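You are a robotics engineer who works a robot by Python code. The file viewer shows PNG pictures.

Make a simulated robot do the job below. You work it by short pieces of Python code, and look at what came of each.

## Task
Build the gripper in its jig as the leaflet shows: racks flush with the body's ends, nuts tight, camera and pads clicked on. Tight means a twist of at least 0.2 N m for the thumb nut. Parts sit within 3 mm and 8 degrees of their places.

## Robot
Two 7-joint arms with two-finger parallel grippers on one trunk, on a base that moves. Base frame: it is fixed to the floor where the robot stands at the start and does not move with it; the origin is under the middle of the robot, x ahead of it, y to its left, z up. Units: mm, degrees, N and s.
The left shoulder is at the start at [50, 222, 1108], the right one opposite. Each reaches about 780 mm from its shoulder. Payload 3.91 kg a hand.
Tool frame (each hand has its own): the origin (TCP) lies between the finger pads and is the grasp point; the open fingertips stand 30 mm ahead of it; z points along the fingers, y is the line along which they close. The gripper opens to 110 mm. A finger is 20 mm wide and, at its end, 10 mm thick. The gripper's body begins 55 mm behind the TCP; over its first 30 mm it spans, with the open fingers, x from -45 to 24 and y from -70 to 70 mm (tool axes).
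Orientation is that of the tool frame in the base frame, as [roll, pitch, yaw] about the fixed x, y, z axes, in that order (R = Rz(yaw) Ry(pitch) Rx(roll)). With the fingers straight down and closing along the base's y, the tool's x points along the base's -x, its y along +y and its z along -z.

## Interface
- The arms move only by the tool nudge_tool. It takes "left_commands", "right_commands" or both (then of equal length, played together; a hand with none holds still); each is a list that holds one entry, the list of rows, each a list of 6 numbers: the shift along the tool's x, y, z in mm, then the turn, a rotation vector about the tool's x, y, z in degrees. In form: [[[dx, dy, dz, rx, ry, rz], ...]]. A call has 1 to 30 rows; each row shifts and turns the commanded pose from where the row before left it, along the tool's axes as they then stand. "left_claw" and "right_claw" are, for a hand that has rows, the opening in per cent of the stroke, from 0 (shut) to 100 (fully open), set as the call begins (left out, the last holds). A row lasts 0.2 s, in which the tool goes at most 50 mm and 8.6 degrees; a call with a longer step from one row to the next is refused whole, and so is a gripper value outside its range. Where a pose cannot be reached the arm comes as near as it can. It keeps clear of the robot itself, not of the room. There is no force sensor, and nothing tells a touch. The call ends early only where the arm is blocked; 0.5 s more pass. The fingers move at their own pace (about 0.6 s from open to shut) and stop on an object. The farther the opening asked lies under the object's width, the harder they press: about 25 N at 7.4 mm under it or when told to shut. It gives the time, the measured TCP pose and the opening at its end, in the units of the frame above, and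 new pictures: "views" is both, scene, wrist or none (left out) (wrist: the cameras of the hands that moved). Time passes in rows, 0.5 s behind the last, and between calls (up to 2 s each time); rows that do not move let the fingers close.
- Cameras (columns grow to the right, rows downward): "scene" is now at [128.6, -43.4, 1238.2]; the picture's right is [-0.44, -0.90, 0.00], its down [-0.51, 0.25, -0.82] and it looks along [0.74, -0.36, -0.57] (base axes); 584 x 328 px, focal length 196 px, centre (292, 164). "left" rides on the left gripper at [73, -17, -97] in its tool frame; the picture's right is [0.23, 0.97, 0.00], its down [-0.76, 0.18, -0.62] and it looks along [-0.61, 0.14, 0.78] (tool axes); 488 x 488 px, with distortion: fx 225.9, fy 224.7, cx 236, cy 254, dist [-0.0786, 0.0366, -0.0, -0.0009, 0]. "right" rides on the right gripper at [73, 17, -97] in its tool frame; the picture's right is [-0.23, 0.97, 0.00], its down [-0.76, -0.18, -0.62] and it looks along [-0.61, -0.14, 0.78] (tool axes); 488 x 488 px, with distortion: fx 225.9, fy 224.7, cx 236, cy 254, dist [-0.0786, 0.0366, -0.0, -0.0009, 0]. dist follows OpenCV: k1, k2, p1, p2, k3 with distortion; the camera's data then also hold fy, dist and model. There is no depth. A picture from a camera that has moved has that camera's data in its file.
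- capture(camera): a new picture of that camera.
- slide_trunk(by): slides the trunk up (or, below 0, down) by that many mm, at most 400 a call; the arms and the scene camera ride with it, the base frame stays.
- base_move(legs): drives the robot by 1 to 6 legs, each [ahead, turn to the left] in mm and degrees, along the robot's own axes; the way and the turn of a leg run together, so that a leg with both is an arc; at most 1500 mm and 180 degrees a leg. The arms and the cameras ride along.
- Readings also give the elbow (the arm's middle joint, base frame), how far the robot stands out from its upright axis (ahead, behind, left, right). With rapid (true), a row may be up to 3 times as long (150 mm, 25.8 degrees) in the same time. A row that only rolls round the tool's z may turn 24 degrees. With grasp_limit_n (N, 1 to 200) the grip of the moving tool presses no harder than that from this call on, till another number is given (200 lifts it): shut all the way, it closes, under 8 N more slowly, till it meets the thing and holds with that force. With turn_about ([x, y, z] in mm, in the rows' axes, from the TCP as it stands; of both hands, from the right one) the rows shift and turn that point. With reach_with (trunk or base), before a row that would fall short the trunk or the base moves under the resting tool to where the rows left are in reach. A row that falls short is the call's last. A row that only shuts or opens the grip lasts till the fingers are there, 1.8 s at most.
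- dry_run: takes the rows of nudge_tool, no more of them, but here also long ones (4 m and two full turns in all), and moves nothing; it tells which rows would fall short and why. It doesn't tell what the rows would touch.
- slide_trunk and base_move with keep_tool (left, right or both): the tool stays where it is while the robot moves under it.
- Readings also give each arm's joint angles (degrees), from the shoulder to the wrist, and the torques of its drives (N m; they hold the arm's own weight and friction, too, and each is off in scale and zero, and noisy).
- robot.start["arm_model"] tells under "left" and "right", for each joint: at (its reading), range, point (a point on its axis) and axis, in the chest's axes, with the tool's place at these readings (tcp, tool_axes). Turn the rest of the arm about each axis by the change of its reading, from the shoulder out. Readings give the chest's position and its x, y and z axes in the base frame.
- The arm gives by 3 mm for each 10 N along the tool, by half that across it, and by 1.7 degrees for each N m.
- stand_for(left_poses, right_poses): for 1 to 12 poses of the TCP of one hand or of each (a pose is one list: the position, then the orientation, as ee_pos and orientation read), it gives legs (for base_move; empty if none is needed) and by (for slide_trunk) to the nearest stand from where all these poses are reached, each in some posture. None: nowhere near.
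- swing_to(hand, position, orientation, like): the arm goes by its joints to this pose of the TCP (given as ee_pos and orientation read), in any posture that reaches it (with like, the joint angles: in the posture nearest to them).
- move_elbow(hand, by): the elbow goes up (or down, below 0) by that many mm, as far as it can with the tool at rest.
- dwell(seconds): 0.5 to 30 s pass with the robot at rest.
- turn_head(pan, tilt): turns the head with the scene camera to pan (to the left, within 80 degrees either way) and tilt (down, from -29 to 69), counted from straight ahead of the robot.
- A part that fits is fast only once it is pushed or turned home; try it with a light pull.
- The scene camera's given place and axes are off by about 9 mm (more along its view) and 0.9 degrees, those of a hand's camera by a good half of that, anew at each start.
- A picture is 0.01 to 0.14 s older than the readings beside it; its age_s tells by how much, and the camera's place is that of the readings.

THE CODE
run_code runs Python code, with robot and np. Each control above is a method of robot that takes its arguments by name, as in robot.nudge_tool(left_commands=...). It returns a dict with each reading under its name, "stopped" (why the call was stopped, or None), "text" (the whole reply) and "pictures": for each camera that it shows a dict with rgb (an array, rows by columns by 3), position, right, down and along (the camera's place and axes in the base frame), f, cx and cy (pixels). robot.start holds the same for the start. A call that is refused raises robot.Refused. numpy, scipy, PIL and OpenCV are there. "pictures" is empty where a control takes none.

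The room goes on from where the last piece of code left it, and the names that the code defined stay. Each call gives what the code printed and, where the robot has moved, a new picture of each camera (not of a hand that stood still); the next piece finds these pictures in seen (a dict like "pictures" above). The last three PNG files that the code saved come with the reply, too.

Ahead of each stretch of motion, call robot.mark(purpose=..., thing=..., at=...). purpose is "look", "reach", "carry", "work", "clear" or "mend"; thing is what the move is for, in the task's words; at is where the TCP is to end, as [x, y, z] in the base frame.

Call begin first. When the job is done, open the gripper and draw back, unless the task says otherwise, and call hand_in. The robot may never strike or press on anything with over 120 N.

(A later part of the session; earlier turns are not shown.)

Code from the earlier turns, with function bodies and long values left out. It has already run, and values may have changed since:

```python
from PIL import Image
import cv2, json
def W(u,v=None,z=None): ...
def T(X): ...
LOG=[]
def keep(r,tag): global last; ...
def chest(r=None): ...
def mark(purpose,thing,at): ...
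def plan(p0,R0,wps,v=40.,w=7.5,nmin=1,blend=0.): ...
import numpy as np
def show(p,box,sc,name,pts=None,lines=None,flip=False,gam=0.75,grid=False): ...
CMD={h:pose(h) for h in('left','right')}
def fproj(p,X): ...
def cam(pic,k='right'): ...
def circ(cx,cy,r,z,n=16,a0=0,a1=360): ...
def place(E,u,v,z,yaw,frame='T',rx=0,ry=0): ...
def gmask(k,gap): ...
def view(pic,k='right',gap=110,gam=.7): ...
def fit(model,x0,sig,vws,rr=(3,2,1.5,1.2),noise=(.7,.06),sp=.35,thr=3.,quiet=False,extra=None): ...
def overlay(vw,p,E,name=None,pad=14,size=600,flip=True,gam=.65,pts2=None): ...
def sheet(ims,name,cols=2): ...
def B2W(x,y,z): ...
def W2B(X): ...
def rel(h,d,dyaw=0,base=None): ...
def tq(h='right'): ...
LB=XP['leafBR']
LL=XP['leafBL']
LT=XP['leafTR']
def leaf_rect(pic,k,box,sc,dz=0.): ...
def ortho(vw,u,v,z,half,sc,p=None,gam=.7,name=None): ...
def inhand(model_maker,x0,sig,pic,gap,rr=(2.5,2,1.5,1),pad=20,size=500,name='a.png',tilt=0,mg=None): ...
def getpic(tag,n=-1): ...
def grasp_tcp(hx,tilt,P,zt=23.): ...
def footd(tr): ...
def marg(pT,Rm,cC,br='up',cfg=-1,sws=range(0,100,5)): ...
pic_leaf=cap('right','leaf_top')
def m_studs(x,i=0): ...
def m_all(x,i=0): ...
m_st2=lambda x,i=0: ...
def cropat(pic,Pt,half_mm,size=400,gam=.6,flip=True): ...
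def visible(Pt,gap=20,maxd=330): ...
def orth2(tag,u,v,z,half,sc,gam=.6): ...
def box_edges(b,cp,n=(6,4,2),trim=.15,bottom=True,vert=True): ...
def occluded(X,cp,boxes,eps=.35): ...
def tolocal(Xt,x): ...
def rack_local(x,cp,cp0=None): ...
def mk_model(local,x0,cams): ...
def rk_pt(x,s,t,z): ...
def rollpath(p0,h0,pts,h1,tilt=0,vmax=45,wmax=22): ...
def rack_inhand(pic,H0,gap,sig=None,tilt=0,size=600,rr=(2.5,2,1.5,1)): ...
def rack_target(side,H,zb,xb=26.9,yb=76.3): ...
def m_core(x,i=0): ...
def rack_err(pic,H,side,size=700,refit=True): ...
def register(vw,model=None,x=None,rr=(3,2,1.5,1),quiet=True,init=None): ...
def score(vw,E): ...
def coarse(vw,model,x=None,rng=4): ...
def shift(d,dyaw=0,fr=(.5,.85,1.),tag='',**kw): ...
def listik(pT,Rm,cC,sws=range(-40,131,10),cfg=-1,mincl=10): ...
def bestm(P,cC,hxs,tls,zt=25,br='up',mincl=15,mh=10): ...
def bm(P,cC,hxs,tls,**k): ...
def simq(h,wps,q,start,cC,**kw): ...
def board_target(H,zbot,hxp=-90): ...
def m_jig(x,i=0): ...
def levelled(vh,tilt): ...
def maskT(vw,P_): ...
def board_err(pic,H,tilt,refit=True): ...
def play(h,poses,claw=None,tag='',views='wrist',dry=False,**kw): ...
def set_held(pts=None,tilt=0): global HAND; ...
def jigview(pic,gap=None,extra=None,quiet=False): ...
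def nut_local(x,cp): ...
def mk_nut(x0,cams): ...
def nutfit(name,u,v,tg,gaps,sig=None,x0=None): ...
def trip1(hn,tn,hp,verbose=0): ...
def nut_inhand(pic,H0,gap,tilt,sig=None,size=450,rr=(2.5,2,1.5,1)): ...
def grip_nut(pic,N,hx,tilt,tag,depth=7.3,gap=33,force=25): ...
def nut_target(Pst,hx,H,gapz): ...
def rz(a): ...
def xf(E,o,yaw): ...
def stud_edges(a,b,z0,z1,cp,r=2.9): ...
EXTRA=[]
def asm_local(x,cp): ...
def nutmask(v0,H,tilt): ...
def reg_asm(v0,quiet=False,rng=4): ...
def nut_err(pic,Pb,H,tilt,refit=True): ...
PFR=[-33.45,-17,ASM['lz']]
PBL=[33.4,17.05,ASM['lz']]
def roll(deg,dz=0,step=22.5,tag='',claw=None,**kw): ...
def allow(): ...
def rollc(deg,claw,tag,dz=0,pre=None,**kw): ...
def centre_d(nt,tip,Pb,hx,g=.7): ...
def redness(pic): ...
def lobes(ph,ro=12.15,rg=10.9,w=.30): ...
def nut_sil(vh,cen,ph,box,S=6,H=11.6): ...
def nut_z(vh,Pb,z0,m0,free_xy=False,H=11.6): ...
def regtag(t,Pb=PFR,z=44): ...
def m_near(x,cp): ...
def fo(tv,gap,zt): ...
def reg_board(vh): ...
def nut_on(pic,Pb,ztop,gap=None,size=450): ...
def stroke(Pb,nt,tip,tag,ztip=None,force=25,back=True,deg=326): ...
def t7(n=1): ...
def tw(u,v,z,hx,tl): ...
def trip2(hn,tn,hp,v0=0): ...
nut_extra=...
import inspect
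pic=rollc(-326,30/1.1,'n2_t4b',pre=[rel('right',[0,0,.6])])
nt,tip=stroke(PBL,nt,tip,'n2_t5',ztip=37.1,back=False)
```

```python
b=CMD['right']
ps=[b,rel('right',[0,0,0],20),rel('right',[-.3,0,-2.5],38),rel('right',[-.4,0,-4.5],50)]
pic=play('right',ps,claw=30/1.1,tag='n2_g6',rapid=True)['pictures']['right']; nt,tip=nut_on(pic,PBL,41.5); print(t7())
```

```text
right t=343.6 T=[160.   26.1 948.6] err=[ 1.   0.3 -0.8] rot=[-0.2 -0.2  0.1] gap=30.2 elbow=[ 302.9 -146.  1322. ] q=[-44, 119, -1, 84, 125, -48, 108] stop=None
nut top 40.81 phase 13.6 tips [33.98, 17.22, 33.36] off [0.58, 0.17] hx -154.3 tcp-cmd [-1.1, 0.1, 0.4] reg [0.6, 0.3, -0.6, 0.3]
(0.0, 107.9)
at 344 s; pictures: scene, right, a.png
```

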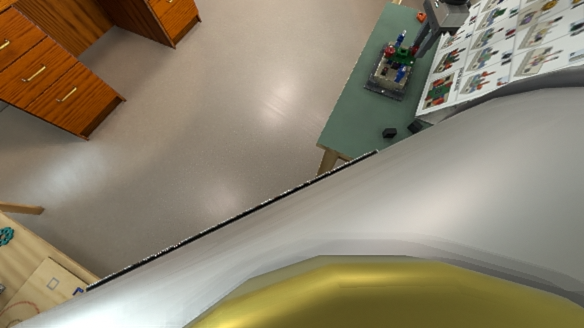

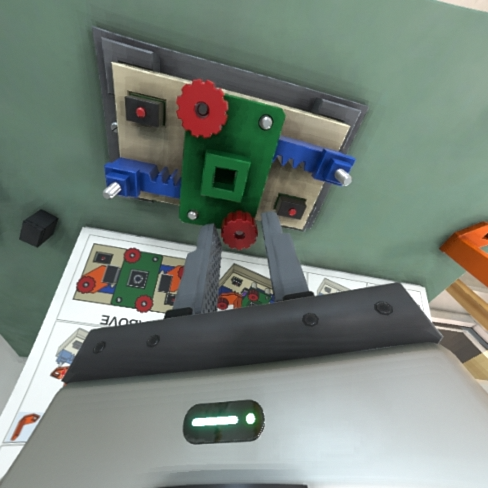

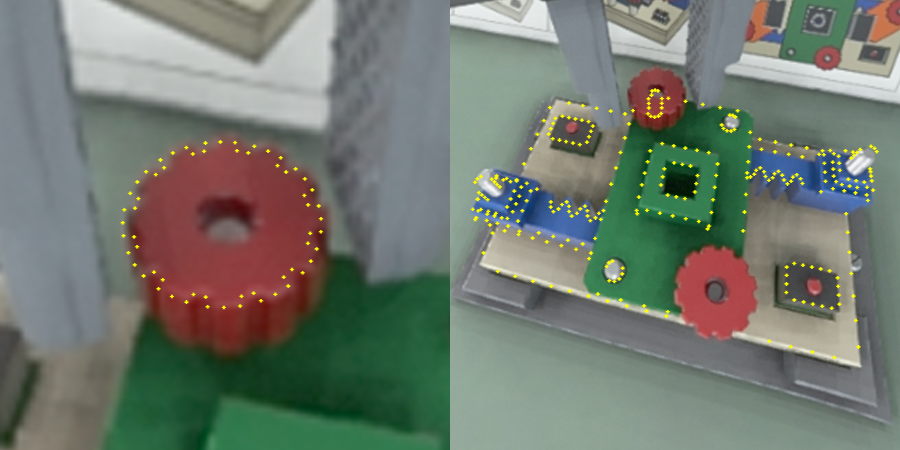

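```python
b=CMD['right']; ps=[b,b,b]+[rel('right',[0,0,0],-a) for a in (8,18,28,38,45)]
pic=play('right',ps,claw=0,tag='n2_t6',grasp_limit_n=200)['pictures']['right']; tq(); print(t7()); nt,tip=nut_on(pic,PBL,41.5)
```

```text
right t=345.9 T=[159.   25.1 948.6] err=[ 0.  -0.7 -0.8] rot=[-0.3  0.2  0.4] gap=23.8 elbow=[ 280.6 -147.4 1336.5] q=[-45, 125, -8, 84, 136, -43, 147] stop=None
  torques [9.52, 12.56, 2.21, -3.51, 0.0, 0.32, 0.27]
(0.27, 146.7)
nut top 40.78 phase 13.6 tips [33.67, 17.24, 33.37] off [0.27, 0.19] hx 161.6 tcp-cmd [-1.1, 1.3, 0.4] reg [0.6, -0.4, -1.7, -0.3]
at 346 s; pictures: scene, right, a.png
```

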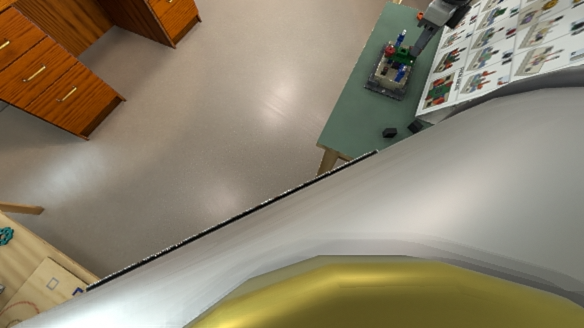

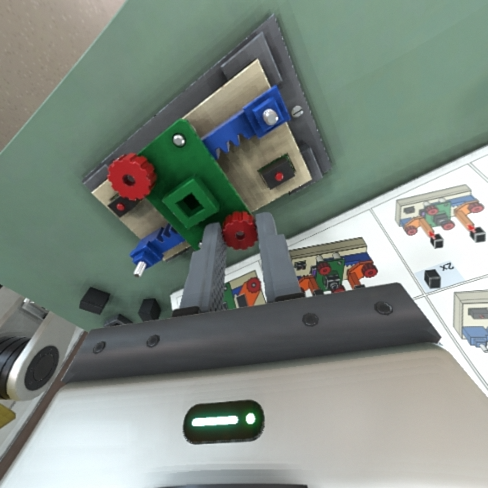

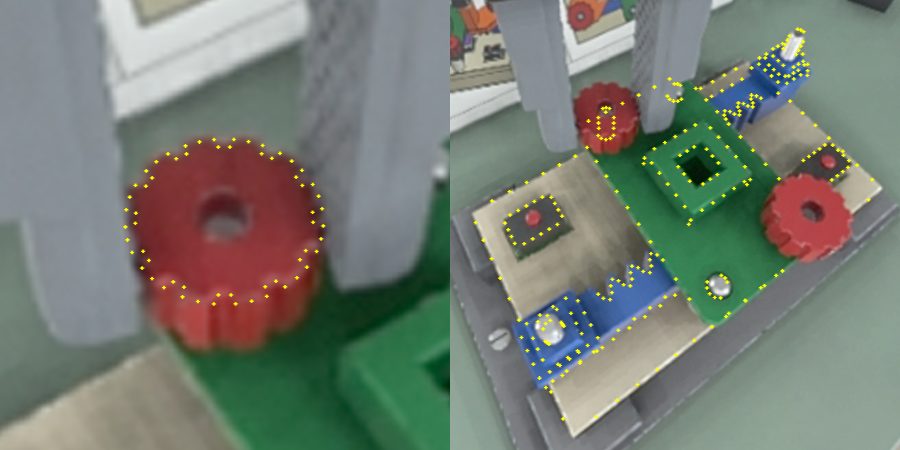

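```python
EXTRA.append(nut_extra(PBL,42.0))
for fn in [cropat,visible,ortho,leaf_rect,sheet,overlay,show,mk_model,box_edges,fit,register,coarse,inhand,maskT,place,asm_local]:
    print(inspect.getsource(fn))
print(visible([240,-242,865]) if True else '')
```

```text
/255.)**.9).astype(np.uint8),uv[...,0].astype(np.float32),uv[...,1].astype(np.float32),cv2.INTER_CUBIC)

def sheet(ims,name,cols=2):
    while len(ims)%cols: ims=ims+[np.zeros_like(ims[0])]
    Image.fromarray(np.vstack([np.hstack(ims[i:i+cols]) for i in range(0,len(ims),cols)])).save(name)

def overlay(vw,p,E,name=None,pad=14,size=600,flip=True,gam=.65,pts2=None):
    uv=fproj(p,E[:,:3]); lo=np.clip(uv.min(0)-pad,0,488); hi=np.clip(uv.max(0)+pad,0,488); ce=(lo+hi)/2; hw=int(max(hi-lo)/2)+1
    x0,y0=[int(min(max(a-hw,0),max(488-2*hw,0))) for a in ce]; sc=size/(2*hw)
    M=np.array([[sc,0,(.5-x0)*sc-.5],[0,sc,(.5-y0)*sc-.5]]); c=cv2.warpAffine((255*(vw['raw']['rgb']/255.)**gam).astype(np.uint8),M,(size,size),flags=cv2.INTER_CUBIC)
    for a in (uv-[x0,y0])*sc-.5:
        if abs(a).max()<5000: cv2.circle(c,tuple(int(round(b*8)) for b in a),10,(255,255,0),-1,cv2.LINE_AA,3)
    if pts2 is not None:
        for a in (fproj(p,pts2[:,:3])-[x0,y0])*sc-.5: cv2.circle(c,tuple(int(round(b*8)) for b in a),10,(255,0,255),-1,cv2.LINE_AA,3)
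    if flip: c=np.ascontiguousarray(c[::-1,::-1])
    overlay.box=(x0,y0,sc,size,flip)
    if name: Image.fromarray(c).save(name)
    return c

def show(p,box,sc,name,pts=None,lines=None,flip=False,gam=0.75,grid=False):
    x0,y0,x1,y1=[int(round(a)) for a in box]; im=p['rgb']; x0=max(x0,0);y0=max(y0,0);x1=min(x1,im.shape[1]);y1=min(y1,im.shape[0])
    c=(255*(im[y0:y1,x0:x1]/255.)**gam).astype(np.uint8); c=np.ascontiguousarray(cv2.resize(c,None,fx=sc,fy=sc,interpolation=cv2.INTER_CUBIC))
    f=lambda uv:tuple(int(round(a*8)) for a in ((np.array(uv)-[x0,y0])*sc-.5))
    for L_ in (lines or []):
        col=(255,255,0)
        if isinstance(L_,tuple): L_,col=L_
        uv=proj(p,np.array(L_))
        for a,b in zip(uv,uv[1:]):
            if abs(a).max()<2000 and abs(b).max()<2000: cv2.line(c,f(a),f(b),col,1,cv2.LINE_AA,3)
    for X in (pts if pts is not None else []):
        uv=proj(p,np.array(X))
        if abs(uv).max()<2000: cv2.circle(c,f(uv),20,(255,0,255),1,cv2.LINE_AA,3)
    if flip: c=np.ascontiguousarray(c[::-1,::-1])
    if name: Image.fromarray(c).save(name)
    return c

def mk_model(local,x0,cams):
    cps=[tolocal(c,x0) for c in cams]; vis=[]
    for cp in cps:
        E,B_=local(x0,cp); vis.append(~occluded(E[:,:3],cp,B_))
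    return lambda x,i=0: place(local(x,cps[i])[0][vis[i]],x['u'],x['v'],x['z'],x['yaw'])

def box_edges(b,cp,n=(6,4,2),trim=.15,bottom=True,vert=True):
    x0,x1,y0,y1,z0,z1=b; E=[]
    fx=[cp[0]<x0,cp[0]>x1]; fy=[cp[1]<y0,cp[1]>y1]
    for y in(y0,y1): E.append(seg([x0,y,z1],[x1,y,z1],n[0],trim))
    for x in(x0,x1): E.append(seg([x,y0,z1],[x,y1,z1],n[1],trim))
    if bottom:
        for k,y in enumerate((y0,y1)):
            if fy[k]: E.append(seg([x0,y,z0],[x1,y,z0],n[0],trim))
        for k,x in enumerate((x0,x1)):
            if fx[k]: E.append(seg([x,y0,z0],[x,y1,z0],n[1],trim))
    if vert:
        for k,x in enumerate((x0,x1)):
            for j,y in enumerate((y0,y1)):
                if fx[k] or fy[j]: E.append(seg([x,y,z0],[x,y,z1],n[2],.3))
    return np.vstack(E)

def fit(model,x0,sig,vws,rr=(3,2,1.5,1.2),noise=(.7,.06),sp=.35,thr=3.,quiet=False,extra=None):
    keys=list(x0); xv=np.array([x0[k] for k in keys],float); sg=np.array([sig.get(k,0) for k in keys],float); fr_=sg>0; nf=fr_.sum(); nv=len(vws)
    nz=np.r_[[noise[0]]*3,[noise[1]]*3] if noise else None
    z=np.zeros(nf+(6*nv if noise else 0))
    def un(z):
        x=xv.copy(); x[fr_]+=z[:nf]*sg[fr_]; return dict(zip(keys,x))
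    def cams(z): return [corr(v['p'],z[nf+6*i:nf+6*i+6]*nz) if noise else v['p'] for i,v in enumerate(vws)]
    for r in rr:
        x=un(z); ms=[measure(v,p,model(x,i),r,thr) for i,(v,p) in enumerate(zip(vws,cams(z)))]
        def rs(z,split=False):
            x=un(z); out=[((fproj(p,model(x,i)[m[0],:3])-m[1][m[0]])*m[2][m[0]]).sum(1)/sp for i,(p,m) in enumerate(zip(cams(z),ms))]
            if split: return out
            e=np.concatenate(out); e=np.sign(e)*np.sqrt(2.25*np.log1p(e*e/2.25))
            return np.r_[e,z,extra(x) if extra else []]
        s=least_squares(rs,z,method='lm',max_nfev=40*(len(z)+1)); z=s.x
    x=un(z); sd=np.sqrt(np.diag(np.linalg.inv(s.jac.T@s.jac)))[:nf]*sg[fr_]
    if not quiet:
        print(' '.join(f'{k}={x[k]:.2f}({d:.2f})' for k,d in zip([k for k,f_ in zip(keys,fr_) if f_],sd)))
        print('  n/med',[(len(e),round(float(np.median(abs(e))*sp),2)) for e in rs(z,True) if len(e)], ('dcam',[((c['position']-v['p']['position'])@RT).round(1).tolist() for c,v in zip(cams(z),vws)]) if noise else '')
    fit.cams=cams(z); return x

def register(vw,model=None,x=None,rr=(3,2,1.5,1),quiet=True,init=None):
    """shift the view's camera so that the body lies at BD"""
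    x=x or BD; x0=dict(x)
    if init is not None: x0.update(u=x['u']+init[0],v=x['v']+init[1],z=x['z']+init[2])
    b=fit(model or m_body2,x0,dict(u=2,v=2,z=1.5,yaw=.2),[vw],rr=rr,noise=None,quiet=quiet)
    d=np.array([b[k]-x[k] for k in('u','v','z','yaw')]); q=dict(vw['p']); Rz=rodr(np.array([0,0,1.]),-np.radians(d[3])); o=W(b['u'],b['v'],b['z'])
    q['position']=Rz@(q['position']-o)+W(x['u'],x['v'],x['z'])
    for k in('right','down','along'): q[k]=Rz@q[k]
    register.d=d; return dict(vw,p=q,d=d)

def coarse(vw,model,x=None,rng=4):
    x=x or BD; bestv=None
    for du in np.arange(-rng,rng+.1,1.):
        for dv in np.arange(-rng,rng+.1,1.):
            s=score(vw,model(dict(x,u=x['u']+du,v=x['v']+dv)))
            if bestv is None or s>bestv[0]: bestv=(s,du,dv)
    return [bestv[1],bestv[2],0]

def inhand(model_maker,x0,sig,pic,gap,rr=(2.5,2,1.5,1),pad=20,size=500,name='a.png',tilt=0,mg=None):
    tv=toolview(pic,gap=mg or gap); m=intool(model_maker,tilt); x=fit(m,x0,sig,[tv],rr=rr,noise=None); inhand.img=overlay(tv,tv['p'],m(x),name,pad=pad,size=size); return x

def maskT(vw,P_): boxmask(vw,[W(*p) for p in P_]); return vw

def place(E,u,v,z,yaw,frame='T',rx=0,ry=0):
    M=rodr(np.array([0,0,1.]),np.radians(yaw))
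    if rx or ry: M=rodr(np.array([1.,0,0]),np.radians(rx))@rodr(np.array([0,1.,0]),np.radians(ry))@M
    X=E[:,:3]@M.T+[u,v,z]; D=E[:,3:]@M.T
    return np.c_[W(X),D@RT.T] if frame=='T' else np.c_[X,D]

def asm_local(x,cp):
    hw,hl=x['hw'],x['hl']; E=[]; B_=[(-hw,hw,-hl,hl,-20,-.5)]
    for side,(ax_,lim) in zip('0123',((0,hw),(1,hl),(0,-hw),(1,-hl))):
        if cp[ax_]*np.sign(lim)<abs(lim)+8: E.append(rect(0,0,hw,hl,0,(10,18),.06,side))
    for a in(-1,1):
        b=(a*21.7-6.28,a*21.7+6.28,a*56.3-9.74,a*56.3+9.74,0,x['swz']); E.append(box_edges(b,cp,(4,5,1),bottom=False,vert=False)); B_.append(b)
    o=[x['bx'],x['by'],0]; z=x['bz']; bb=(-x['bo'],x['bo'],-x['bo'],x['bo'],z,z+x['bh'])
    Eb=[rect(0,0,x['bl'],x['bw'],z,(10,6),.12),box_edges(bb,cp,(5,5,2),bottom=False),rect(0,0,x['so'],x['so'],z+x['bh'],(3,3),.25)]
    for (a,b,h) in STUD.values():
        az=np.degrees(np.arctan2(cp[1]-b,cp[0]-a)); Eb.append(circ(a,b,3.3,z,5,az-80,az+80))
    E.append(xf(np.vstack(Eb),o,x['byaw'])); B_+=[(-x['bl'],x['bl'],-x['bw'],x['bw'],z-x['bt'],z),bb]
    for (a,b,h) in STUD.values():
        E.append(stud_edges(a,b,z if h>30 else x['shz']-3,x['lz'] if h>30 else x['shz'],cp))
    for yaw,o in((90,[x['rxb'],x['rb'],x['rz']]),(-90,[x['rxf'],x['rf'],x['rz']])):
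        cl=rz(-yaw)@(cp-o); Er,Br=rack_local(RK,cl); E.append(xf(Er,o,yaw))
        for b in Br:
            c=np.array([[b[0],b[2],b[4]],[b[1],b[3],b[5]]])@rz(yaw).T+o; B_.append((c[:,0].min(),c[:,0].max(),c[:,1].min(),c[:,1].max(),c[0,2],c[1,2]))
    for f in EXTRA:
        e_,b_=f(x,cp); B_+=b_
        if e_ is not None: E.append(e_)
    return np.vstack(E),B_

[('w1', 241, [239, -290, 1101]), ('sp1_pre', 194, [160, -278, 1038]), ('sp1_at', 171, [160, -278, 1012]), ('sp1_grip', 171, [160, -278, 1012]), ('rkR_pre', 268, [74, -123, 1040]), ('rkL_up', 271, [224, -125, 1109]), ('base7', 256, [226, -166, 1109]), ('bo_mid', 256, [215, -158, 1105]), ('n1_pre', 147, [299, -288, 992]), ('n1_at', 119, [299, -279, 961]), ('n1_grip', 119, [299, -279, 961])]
at 346 s; pictures: none, as the robot has not moved
```

```python
ims=[]
for tag in ['sp1_pre','sp1_at','n1_pre','n1_at','base7','w1']:
    p=cam(getpic(tag),'right'); uv=fproj(p,W(240,-242,865)[None])[0]; d=np.linalg.norm(p['position']-W(240,-242,865)); hw=45*226/d
    c=show(getpic(tag),(uv[0]-hw,uv[1]-hw,uv[0]+hw,uv[1]+hw),8,None,gam=.5); ims.append(cv2.resize(c,(450,450),interpolation=cv2.INTER_CUBIC)); print(tag,uv.round(),d.round())
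sheet(ims,'a.png',3)
```

```text
sp1_pre [167. 263.] 194.0
sp1_at [151. 270.] 171.0
n1_pre [363.  72.] 147.0
n1_at [406.  66.] 119.0
base7 [301.  36.] 256.0
w1 [229.  89.] 241.0
at 346 s; pictures: a.png
```

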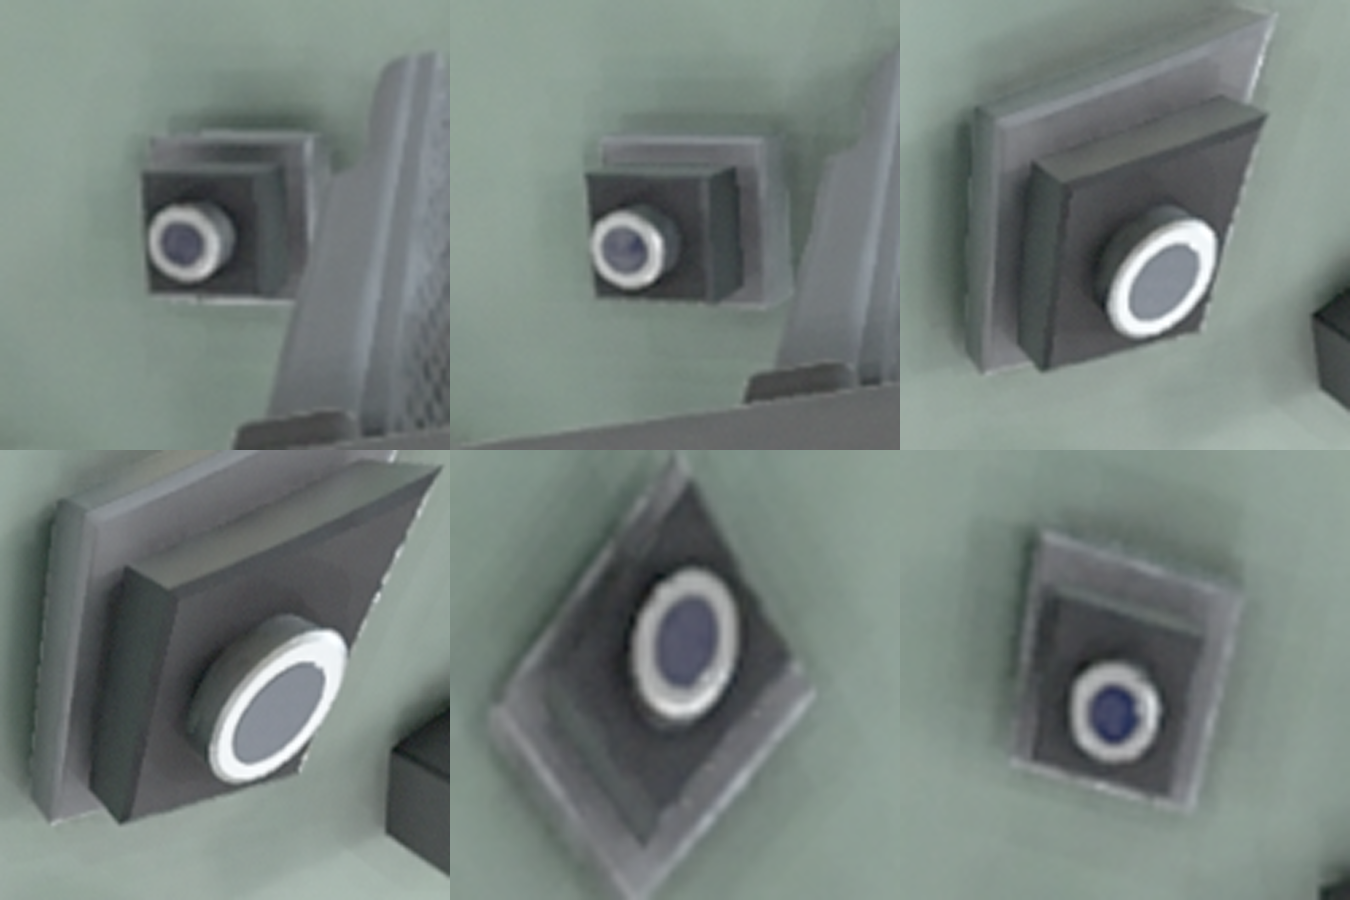

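```python
ex=(LB-LL)/np.linalg.norm(LB-LL); ey=LT-LB; ey-=ex*(ex@ey); Hh=np.linalg.norm(ey); ey/=Hh; Ww=np.linalg.norm(LB-LL); print(Ww,Hh,T(LL),T(LB),T(LT))
Image.fromarray(leaf_rect(pic_leaf,'right',(0,0,Ww,Hh),3)).save('a.png')
# best pictures for each point on the leaflet
def best_leaf(x,y,n=5):
    X=LL+x*ex+y*ey; out=[]
    for e in LOG:
        if e['cam']=='scene': continue
        c=cam(e['p'],e['cam']); d=X-c['position']
        if d@c['along']<30: continue
        uv=fproj(c,np.array([X,X+ex,X+ey]))
        if not(10<uv[0,0]<478 and 10<uv[0,1]<478): continue
        if gmask(e['cam'],e['r'][e['cam']+'_finger_gap'])[int(uv[0,1]),int(uv[0,0])]: continue
        out.append((round(np.linalg.svd(uv[1:]-uv[0])[1].min(),2),e['tag'],e['cam']))
    return sorted(out,reverse=True)[:n]
for x in np.linspace(40,Ww-40,5):
    for y in (40,130,220): print(round(x),y,best_leaf(x,y,4))
```

```text
416.24559892746765 297.437161571023 [227.9 289.9 857.1] [ 229.7 -126.3  853.9] [ 375.8 -126.6 1112.9]
40 40 [(np.float64(0.52), 'sp1_rel', 'right'), (np.float64(0.52), 'sp1_in2', 'right'), (np.float64(0.49), 'sp1_in1', 'right'), (np.float64(0.47), 'sp1_hover', 'right')]
40 130 [(np.float64(0.72), 'leaf_top', 'right'), (np.float64(0.47), 'turn2', 'right'), (np.float64(0.31), 'base6', 'right'), (np.float64(0.31), 'base5', 'right')]
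40 220 [(np.float64(0.87), 'leaf_top', 'right'), (np.float64(0.21), 'turn3', 'right'), (np.float64(0.02), 'over1', 'right')]
124 40 [(np.float64(1.17), 'n2_t5', 'right'), (np.float64(1.17), 'n2_t4', 'right'), (np.float64(1.17), 'n2_t3', 'right'), (np.float64(1.16), 'sw2_at', 'right')]
124 130 [(np.float64(0.65), 'leaf_top', 'right'), (np.float64(0.49), 'turn2', 'right'), (np.float64(0.02), 'over1', 'right')]
124 220 [(np.float64(0.81), 'leaf_top', 'right'), (np.float64(0.54), 'turn2', 'right'), (np.float64(0.3), 'turn3', 'right'), (np.float64(0.03), 'over1', 'right')]
208 40 [(np.float64(2.29), 'sw2_at', 'right'), (np.float64(2.28), 'sw2_grip', 'right'), (np.float64(1.78), 'sw2_pre', 'right'), (np.float64(1.26), 'n2_in3', 'right')]
208 130 [(np.float64(1.29), 'sw2_rel', 'right'), (np.float64(1.28), 'sw2_in1', 'right'), (np.float64(1.26), 'sw2_servo', 'right'), (np.float64(1.26), 'sw2_dwell', 'right')]
208 220 [(np.float64(0.77), 'leaf_top', 'right'), (np.float64(0.42), 'turn3', 'right'), (np.float64(0.05), 'over1', 'right')]
292 40 [(np.float64(1.78), 'sw2_rel', 'right'), (np.float64(1.74), 'sw2_in1', 'right'), (np.float64(1.7), 'rkR_rel', 'right'), (np.float64(1.7), 'rkR_in3', 'right')]
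292 130 [(np.float64(1.88), 'sp1_hover', 'right'), (np.float64(1.53), 'sp1_up', 'right'), (np.float64(1.15), 'motor_up', 'right'), (np.float64(0.79), 'base7', 'right')]
292 220 [(np.float64(0.73), 'base6', 'right'), (np.float64(0.68), 'leaf_top', 'right'), (np.float64(0.61), 'turn3', 'right'), (np.float64(0.09), 'over1', 'right')]
376 40 [(np.float64(1.75), 'pin_hover', 'right'), (np.float64(1.58), 'motor_in1', 'right'), (np.float64(1.42), 'motor_hover', 'right'), (np.float64(1.41), 'sw1_rel', 'right')]
376 130 [(np.float64(2.11), 'rkL_up', 'right'), (np.float64(1.71), 'bo_mid', 'right'), (np.float64(1.42), 'base7', 'right'), (np.float64(0.78), 'sp2_up', 'right')]
376 220 [(np.float64(0.93), 'sp2_up', 'right'), (np.float64(0.85), 'turn3', 'right'), (np.float64(0.82), 'base6', 'right'), (np.float64(0.65), 'w1', 'right')]
at 346 s; pictures: a.png
```

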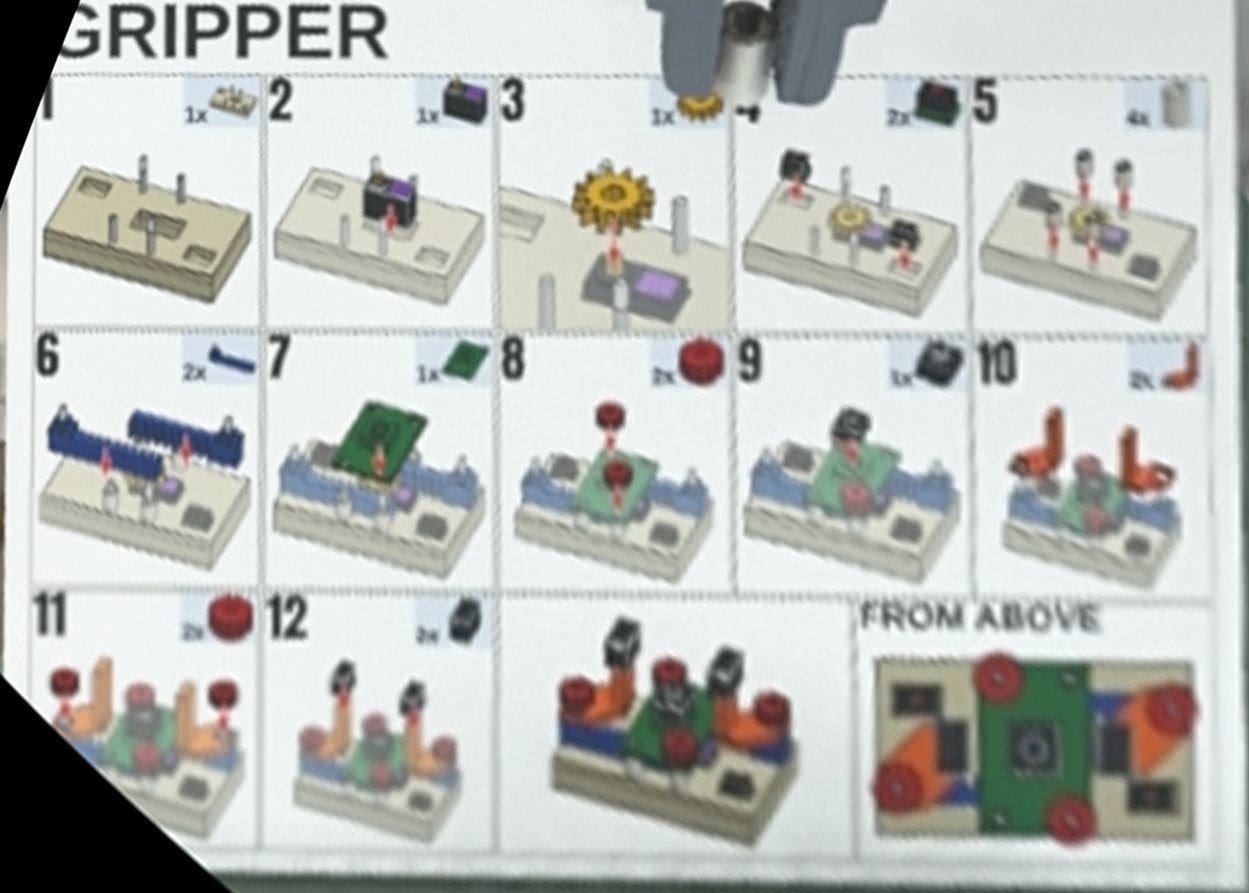

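```python
def lr(tag,box,size=450):
    sc=size/max(box[2]-box[0],box[3]-box[1]); im=leaf_rect(getpic(tag),'right',box,sc); o=np.zeros((size,size,3),np.uint8); h_,w_=min(size,im.shape[0]),min(size,im.shape[1]); o[:h_,:w_]=im[:h_,:w_]; return o
print(best_leaf(284,150,4),best_leaf(312,176,4),best_leaf(125,70,6),best_leaf(150,88,6),best_leaf(345,45,6),best_leaf(370,150,4))
sheet([lr('sp1_hover',(245,100,330,190),600),lr('sp1_up',(245,100,330,190),600),lr('rkL_up',(325,100,410,190),600),lr('sw2_at',(175,10,275,100),600)],'a.png')
sheet([lr('n2_t5',(85,10,170,100),600),lr('n2_t6',(85,10,170,100),600),lr('pin_hover',(285,5,405,100),600),lr('n2_in3',(285,5,405,100),600)],'b.png')
```

```text
[(np.float64(1.17), 'motor_up', 'right'), (np.float64(0.58), 'leaf_top', 'right'), (np.float64(0.56), 'base6', 'right'), (np.float64(0.41), 'turn3', 'right')] [(np.float64(0.82), 'sp2_up', 'right'), (np.float64(0.64), 'base6', 'right'), (np.float64(0.59), 'leaf_top', 'right'), (np.float64(0.52), 'turn3', 'right')] [(np.float64(1.3), 'n2_t2', 'right'), (np.float64(1.3), 'n2_t1', 'right'), (np.float64(1.26), 'n2_t6', 'right'), (np.float64(1.19), 'sw2_pre', 'right'), (np.float64(0.97), 'n1_t4', 'right'), (np.float64(0.96), 'n1_t5', 'right')] [(np.float64(1.55), 'sw2_pre', 'right'), (np.float64(1.33), 'n2_t5', 'right'), (np.float64(1.33), 'n2_t4', 'right'), (np.float64(1.33), 'n2_t3', 'right'), (np.float64(1.32), 'n2_t2', 'right'), (np.float64(1.32), 'n2_t1', 'right')] [(np.float64(1.79), 'pin_in1', 'right'), (np.float64(1.75), 'pin_h3', 'right'), (np.float64(1.75), 'pin_h2', 'right'), (np.float64(1.59), 'motor_rel', 'right'), (np.float64(1.59), 'motor_in2', 'right'), (np.float64(1.57), 'pin_hover', 'right')] [(np.float64(1.62), 'base7', 'right'), (np.float64(0.81), 'sp2_up', 'right'), (np.float64(0.63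), 'base6', 'right'), (np.float64(0.54), 'turn3', 'right')]
at 346 s; pictures: a.png, b.png
```

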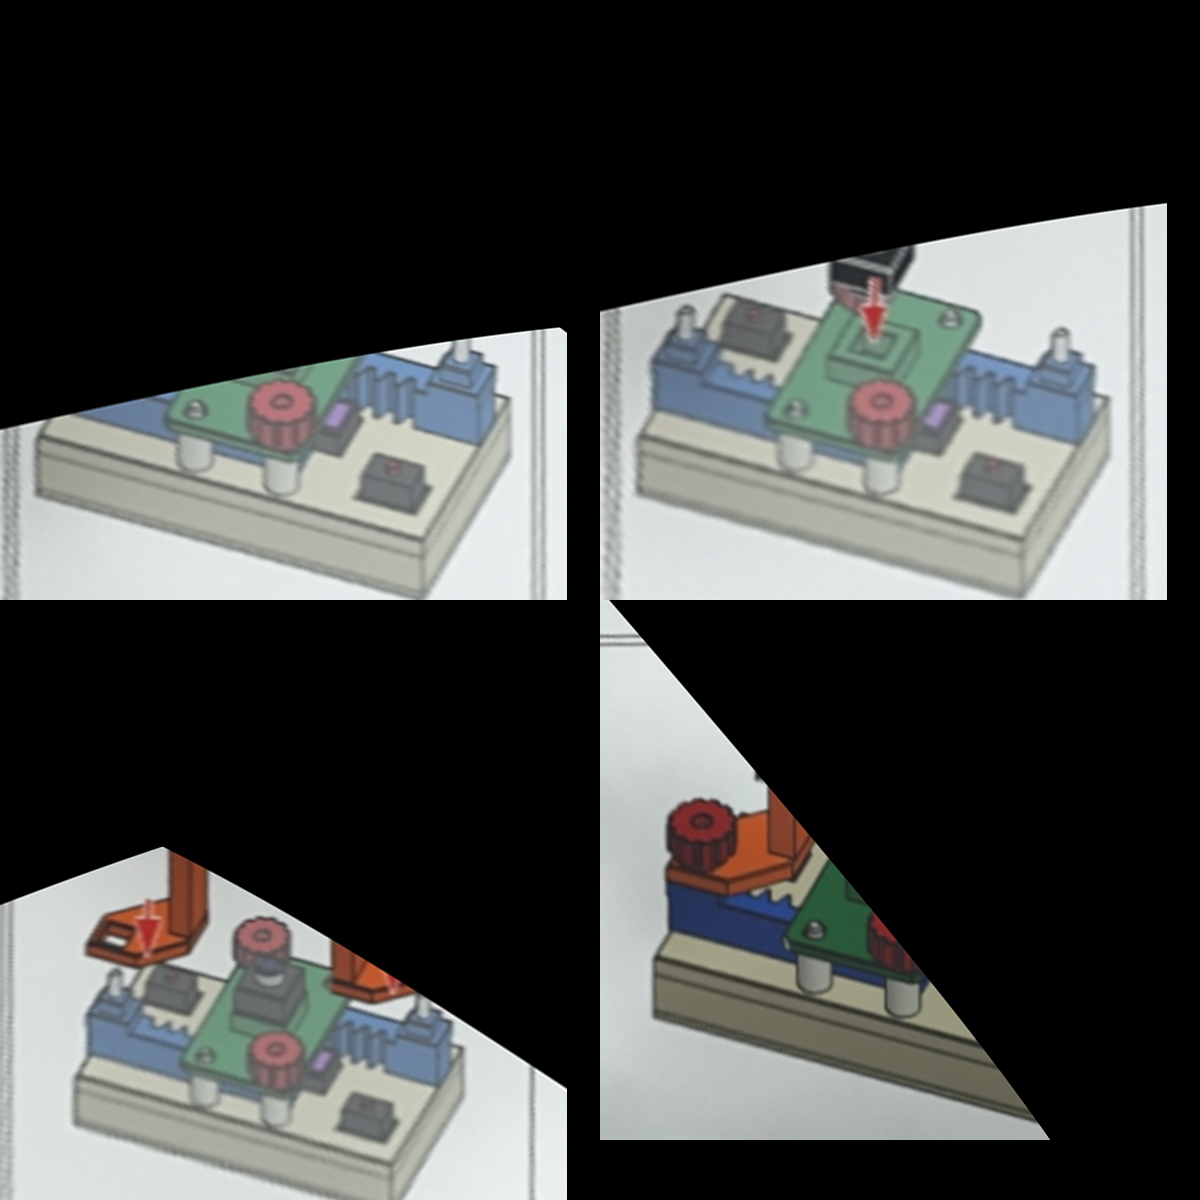

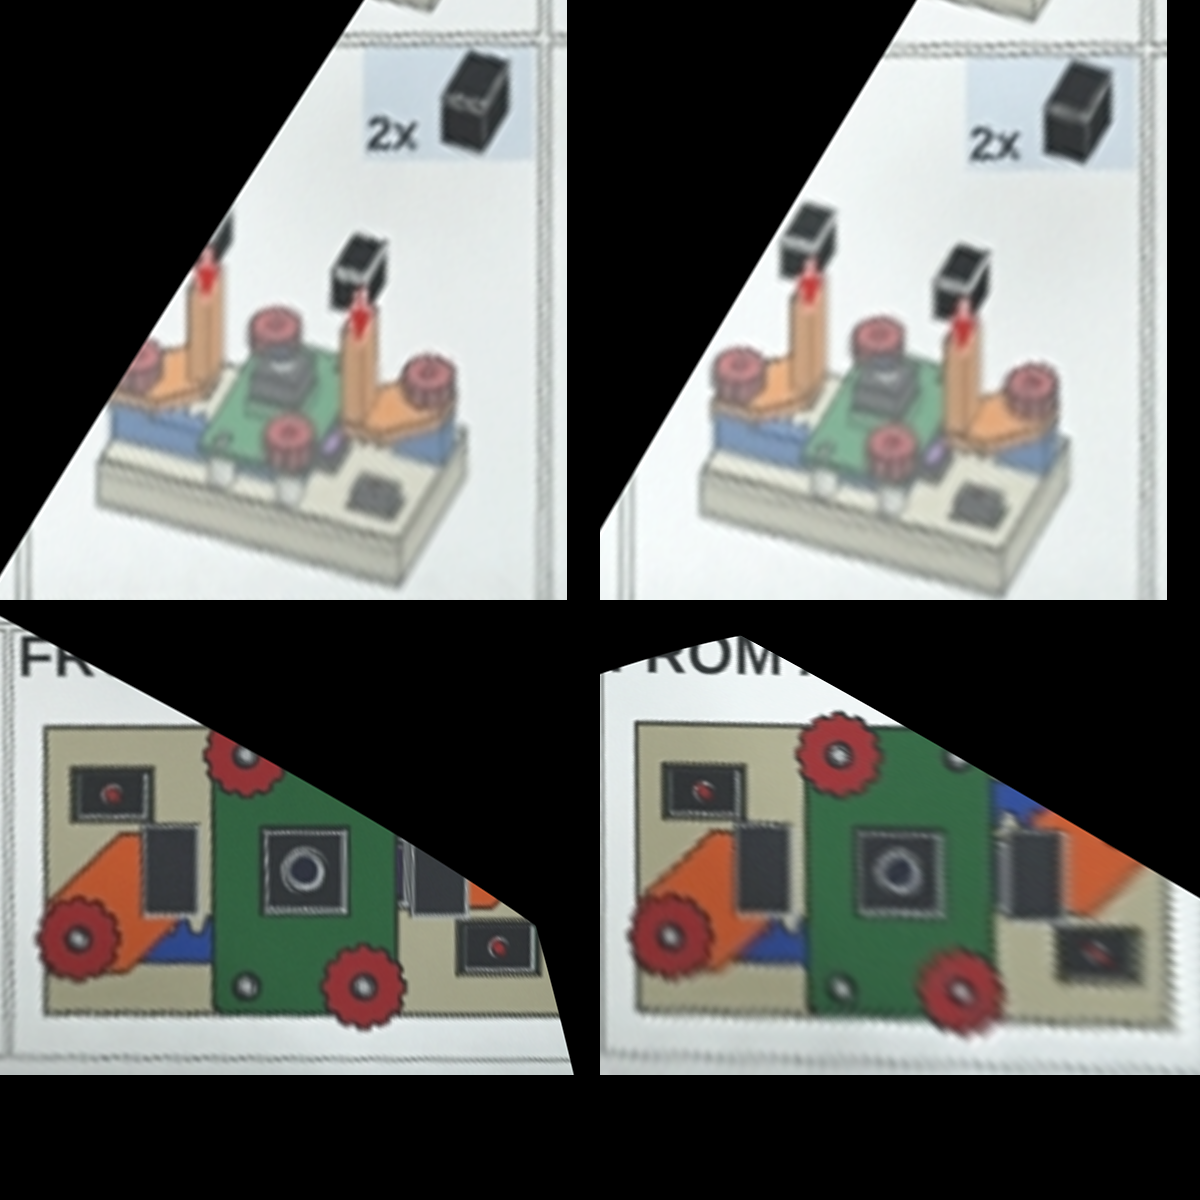

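```python
ims=[]
for tag,z in [('sp1_at',872),('n1_pre',872),('n1_at',872),('w1',872),('base7',872),('bo_mid',872)]:
    ims.append(ortho(view(getpic(tag)),240,-242,z,32,7,gam=.5))
sheet(ims,'a.png',3)
```

```text
at 346 s; pictures: a.png
```

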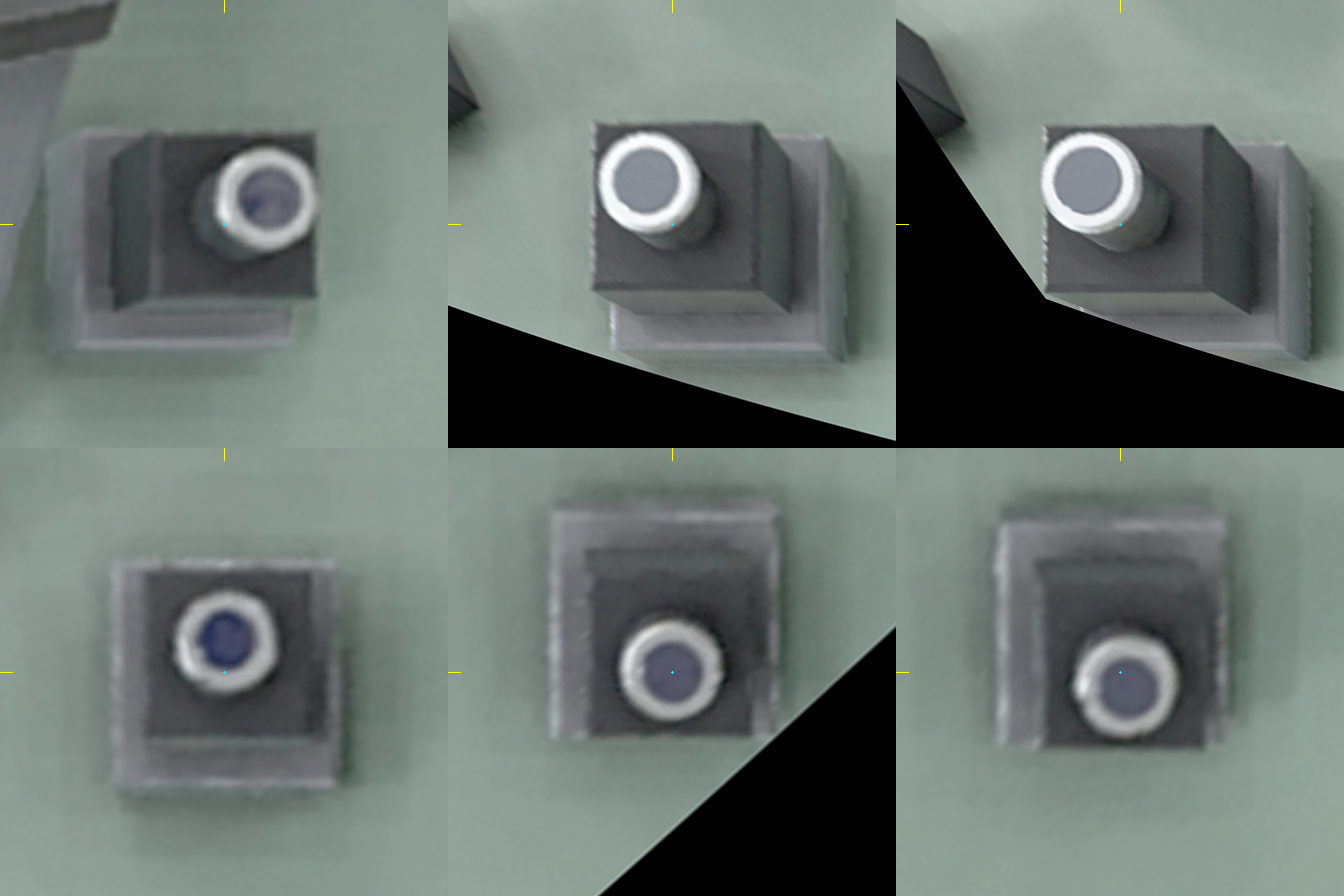

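```python
def cam_local(x,cp):
    h=x['hw']; b=(-h,h,-h,h,-x['H'],0); E=[box_edges(b,cp,(7,7,3))]; B_=[b,(-x['rl']*.85,x['rl']*.85,-x['rl']*.85,x['rl']*.85,0,x['hl']-.5)]
    E+= [circ(0,0,x['rl'],x['hl'],20),circ(0,0,x['rg'],x['hl'],14)]
    if x.get('hh',0)>0:
        g=x['hh']; b2=(-g,g,-g,g,-x['H']-x['Hh'],-x['H']); E.append(box_edges(b2,cp,(7,7,2))); B_.append(b2)
    if x.get('pw',0)>0:
        g=x['pw']; b2=(-g,g,-g,g,-x['H']-x['ph'],-x['H']); E.append(box_edges(b2,cp,(4,4,2))[16:])
    return np.vstack(E),B_
CM=dict(u=240.4,v=-239.8,z=872,yaw=0,hw=11.8,H=12,rl=7,hl=8,rg=4.5,hh=16.5,Hh=10)
tags=['sp1_pre','sp1_at','n1_pre','n1_at','w1','base7']
def vtag(t): 
    e=[e for e in LOG if e['tag']==t and e['cam']=='right'][-1]; return view(e['p'],gap=e['r']['right_finger_gap'],gam=.55)
vs=[vtag(t) for t in tags]
for it in range(2):
    m=mk_model(cam_local,CM,[T(v['p']['position']) for v in vs])
    CM=fit(m,CM,dict(u=2,v=2,z=2,yaw=2,hw=1,H=2,rl=1,hl=2,rg=1,hh=1,Hh=2),vs,noise=(1.,.15))
sheet([overlay(v,c,m(CM,i),size=450,pad=8) for i,(v,c) in enumerate(zip(vs,fit.cams))],'a.png',3)
```

```text
u=241.01(0.44) v=-239.94(0.45) z=872.59(0.83) yaw=0.09(0.11) hw=11.76(0.06) H=12.55(0.11) rl=6.64(0.04) hl=8.03(0.07) rg=4.31(0.03) hh=15.78(0.08) Hh=9.84(0.18)
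  n/med [(86, 0.22), (110, 0.26), (112, 0.29), (95, 0.22), (109, 0.3), (114, 0.34)] ('dcam', [[-0.2, 0.8, 0.9], [0.2, 0.4, -0.1], [-0.9, -0.2, -1.7], [-1.4, 0.5, -0.9], [0.7, -0.7, 0.4], [1.4, -0.8, 1.3]])
u=241.16(0.44) v=-240.28(0.45) z=872.72(0.83) yaw=0.14(0.11) hw=11.73(0.06) H=12.65(0.11) rl=6.65(0.04) hl=8.04(0.07) rg=4.30(0.03) hh=15.69(0.08) Hh=4.84(0.17)
  n/med [(87, 0.2), (113, 0.3), (116, 0.27), (92, 0.25), (110, 0.31), (104, 0.34)] ('dcam', [[0.1, 0.5, 0.8], [-0.2, 0.6, 1.1], [-0.8, -0.3, -1.8], [-1.4, 0.2, -1.1], [0.8, -0.5, 1.0], [1.5, -0.5, -0.0]])
at 346 s; pictures: a.png
```

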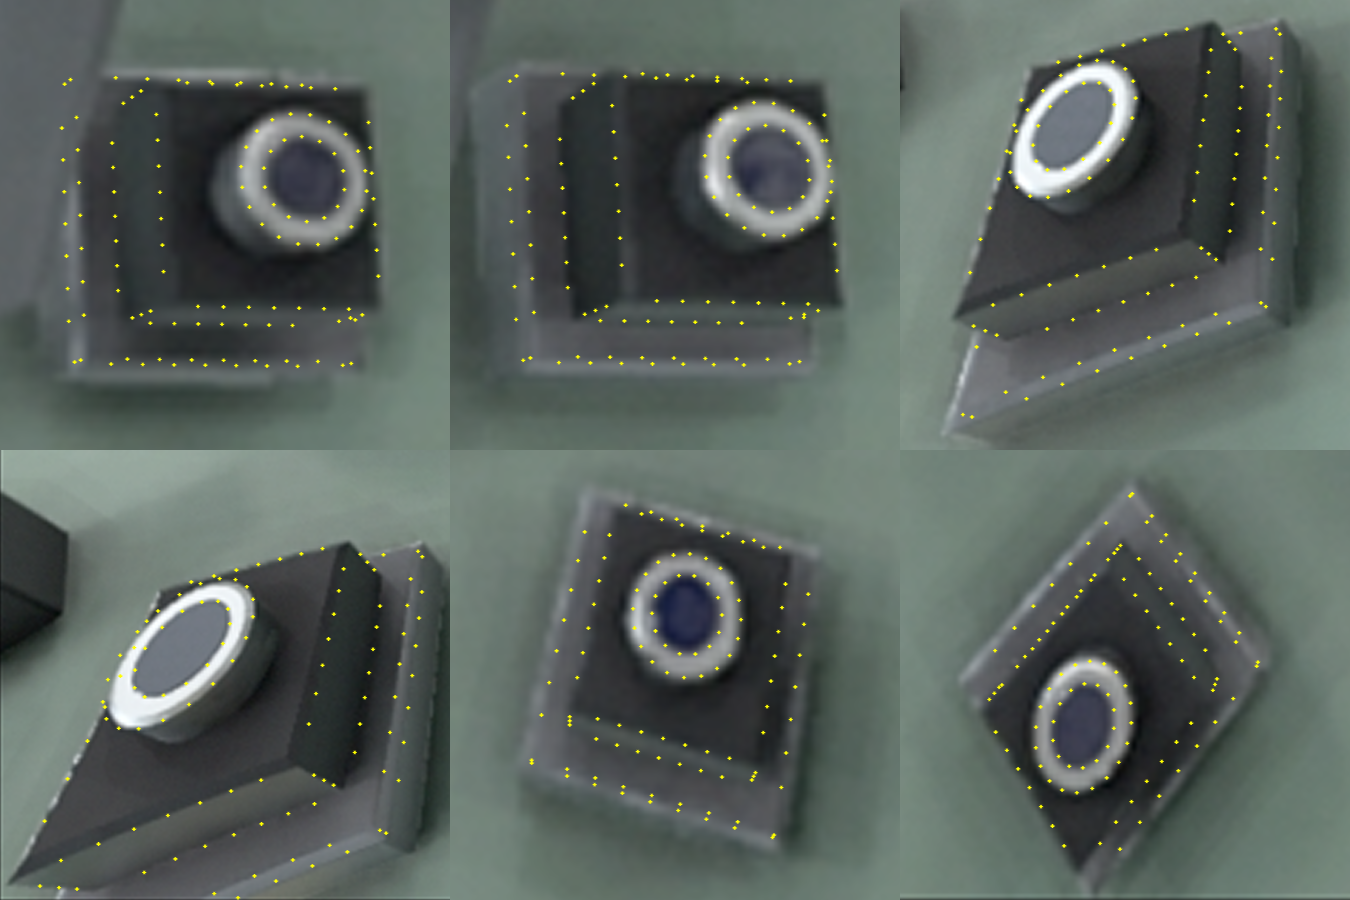

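```python
q0=np.array(last['right_joint angles'],float); p0=T(CMD['right'][0]); print(p0)
for tc in (-8,-12,-16):
  g=grasp_tcp(-90,tc,[CM['u'],CM['v'],CM['z']-4],28.8)
  wps=[tw(p0[0],p0[1],985,163,0),tw(165,-100,990,205,-4),tw(215,-205,960,255,tc*.8),tw(g[0],g[1],g[2]+30,270,tc)]
  q,i=simq('right',wps,q0,CMD['right'],chest()); print(tc,g.round(1),q.round().tolist(),i)
  q2,i=simq('right',[tw(*g,270,tc)],q,wps[-1],chest()); print('   at',q2.round().tolist(),i)
  back=[tw(g[0],g[1],g[2]+40,270,tc),tw(185,-160,990,235,tc),tw(135,-40,1000,195,tc),tw(130,9,985,180,tc),tw(130,9,950,180,tc)]
  q3,i=simq('right',back,q2,tw(*g,270,tc),chest()); print('   jig',q3.round().tolist(),i)
```

```text
[159.   25.8 949.4]
-8 [ 241.2 -236.3  897.2] [-12.0, 124.0, -50.0, 139.0, 79.0, -24.0, 90.0] {'arm': 73, 'hand': 47, 'err': np.float64(0.0), 'jm': 19, 'j6': 24, 'j4': 139, 'dq': 7, 'sw': 25}
   at [-14.0, 116.0, -49.0, 136.0, 70.0, -27.0, 96.0] {'arm': 64, 'hand': 42, 'err': np.float64(0.0), 'jm': 27, 'j6': 25, 'j4': 138, 'dq': 5, 'sw': 28}
   jig [-42.0, 123.0, -8.0, 89.0, 138.0, -38.0, 127.0] {'arm': 68, 'hand': 44, 'err': np.float64(0.0), 'jm': 18, 'j6': 23, 'j4': 139, 'dq': 9, 'sw': 33}
-12 [ 241.2 -234.3  896.9] [-7.0, 121.0, -52.0, 136.0, 93.0, -29.0, 75.0] {'arm': 65, 'hand': 39, 'err': np.float64(0.0), 'jm': 20, 'j6': 29, 'j4': 136, 'dq': 5, 'sw': 29}
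   at [-11.0, 115.0, -50.0, 133.0, 85.0, -29.0, 81.0] {'arm': 56, 'hand': 32, 'err': np.float64(0.0), 'jm': 29, 'j6': 29, 'j4': 134, 'dq': 5, 'sw': 31}
   jig [-39.0, 119.0, -7.0, 89.0, 136.0, -38.0, 126.0] {'arm': 60, 'hand': 35, 'err': np.float64(0.0), 'jm': 22, 'j6': 29, 'j4': 136, 'dq': 7, 'sw': 38}
-16 [ 241.2 -232.3  896.4] [-2.0, 118.0, -54.0, 133.0, 102.0, -35.0, 66.0] {'arm': 58, 'hand': 30, 'err': np.float64(0.0), 'jm': 20, 'j6': 35, 'j4': 133, 'dq': 5, 'sw': 34}
   at [-6.0, 112.0, -52.0, 129.0, 95.0, -34.0, 70.0] {'arm': 48, 'hand': 23, 'err': np.float64(0.0), 'jm': 32, 'j6': 34, 'j4': 131, 'dq': 4, 'sw': 35}
   jig [-35.0, 114.0, -7.0, 89.0, 135.0, -38.0, 124.0] {'arm': 52, 'hand': 25, 'err': np.float64(0.0), 'jm': 25, 'j6': 34, 'j4': 132, 'dq': 6, 'sw': 43}
at 346 s; pictures: none, as the robot has not moved
```

```python
tc=-10; g=grasp_tcp(-90,tc,[CM['u'],CM['v'],CM['z']-4],28.8)
wps=[tw(p0[0],p0[1],955,161,0),tw(p0[0],p0[1]-3,992,163,0),tw(165,-100,995,205,-4),tw(215,-205,960,255,tc*.8),tw(g[0],g[1],g[2]+30,270,tc)]
mark('reach','camera',W(*g))
ps=[CMD['right']]+plan(*CMD['right'],wps,40,7.5,1,.8); print(len(ps),[T(p).round().astype(int).tolist() for p,_ in ps])
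t=play('right',ps,dry=True)
if 'every row' in t:
    pic=play('right',ps,claw=36/1.1,tag='cm_pre',grasp_limit_n=25)['pictures']['right']
    v=view(pic,gap=36,gam=.55); m=mk_model(cam_local,CM,[T(v['p']['position'])])
    C1=fit(m,CM,dict(u=2,v=2,z=1,yaw=1.5),[v],noise=None); overlay(v,v['p'],m(C1),'a.png',size=600)
```

```text
18 [[159, 26, 949], [159, 25, 969], [159, 13, 989], [160, -6, 993], [161, -27, 993], [162, -48, 994], [164, -69, 994], [165, -90, 994], [169, -108, 992], [176, -123, 987], [183, -138, 982], [191, -154, 977], [198, -169, 972], [205, -184, 967], [213, -199, 961], [223, -214, 950], [235, -228, 935], [241, -235, 927]]
every row is in reach
right t=350.2 T=[ 240.9 -235.6  928.7] err=[-0.2 -0.3  1.6] rot=[-0.1 -0.2  0.1] gap=35.5 elbow=[ 362.4 -196.9 1376.8] q=[-9, 123, -51, 138, 87, -27, 81] stop=None
u=241.62(0.05) v=-239.90(0.13) z=872.01(0.42) yaw=-0.24(0.27)
  n/med [(124, 0.24)]
at 350 s; pictures: scene, right, a.png
```

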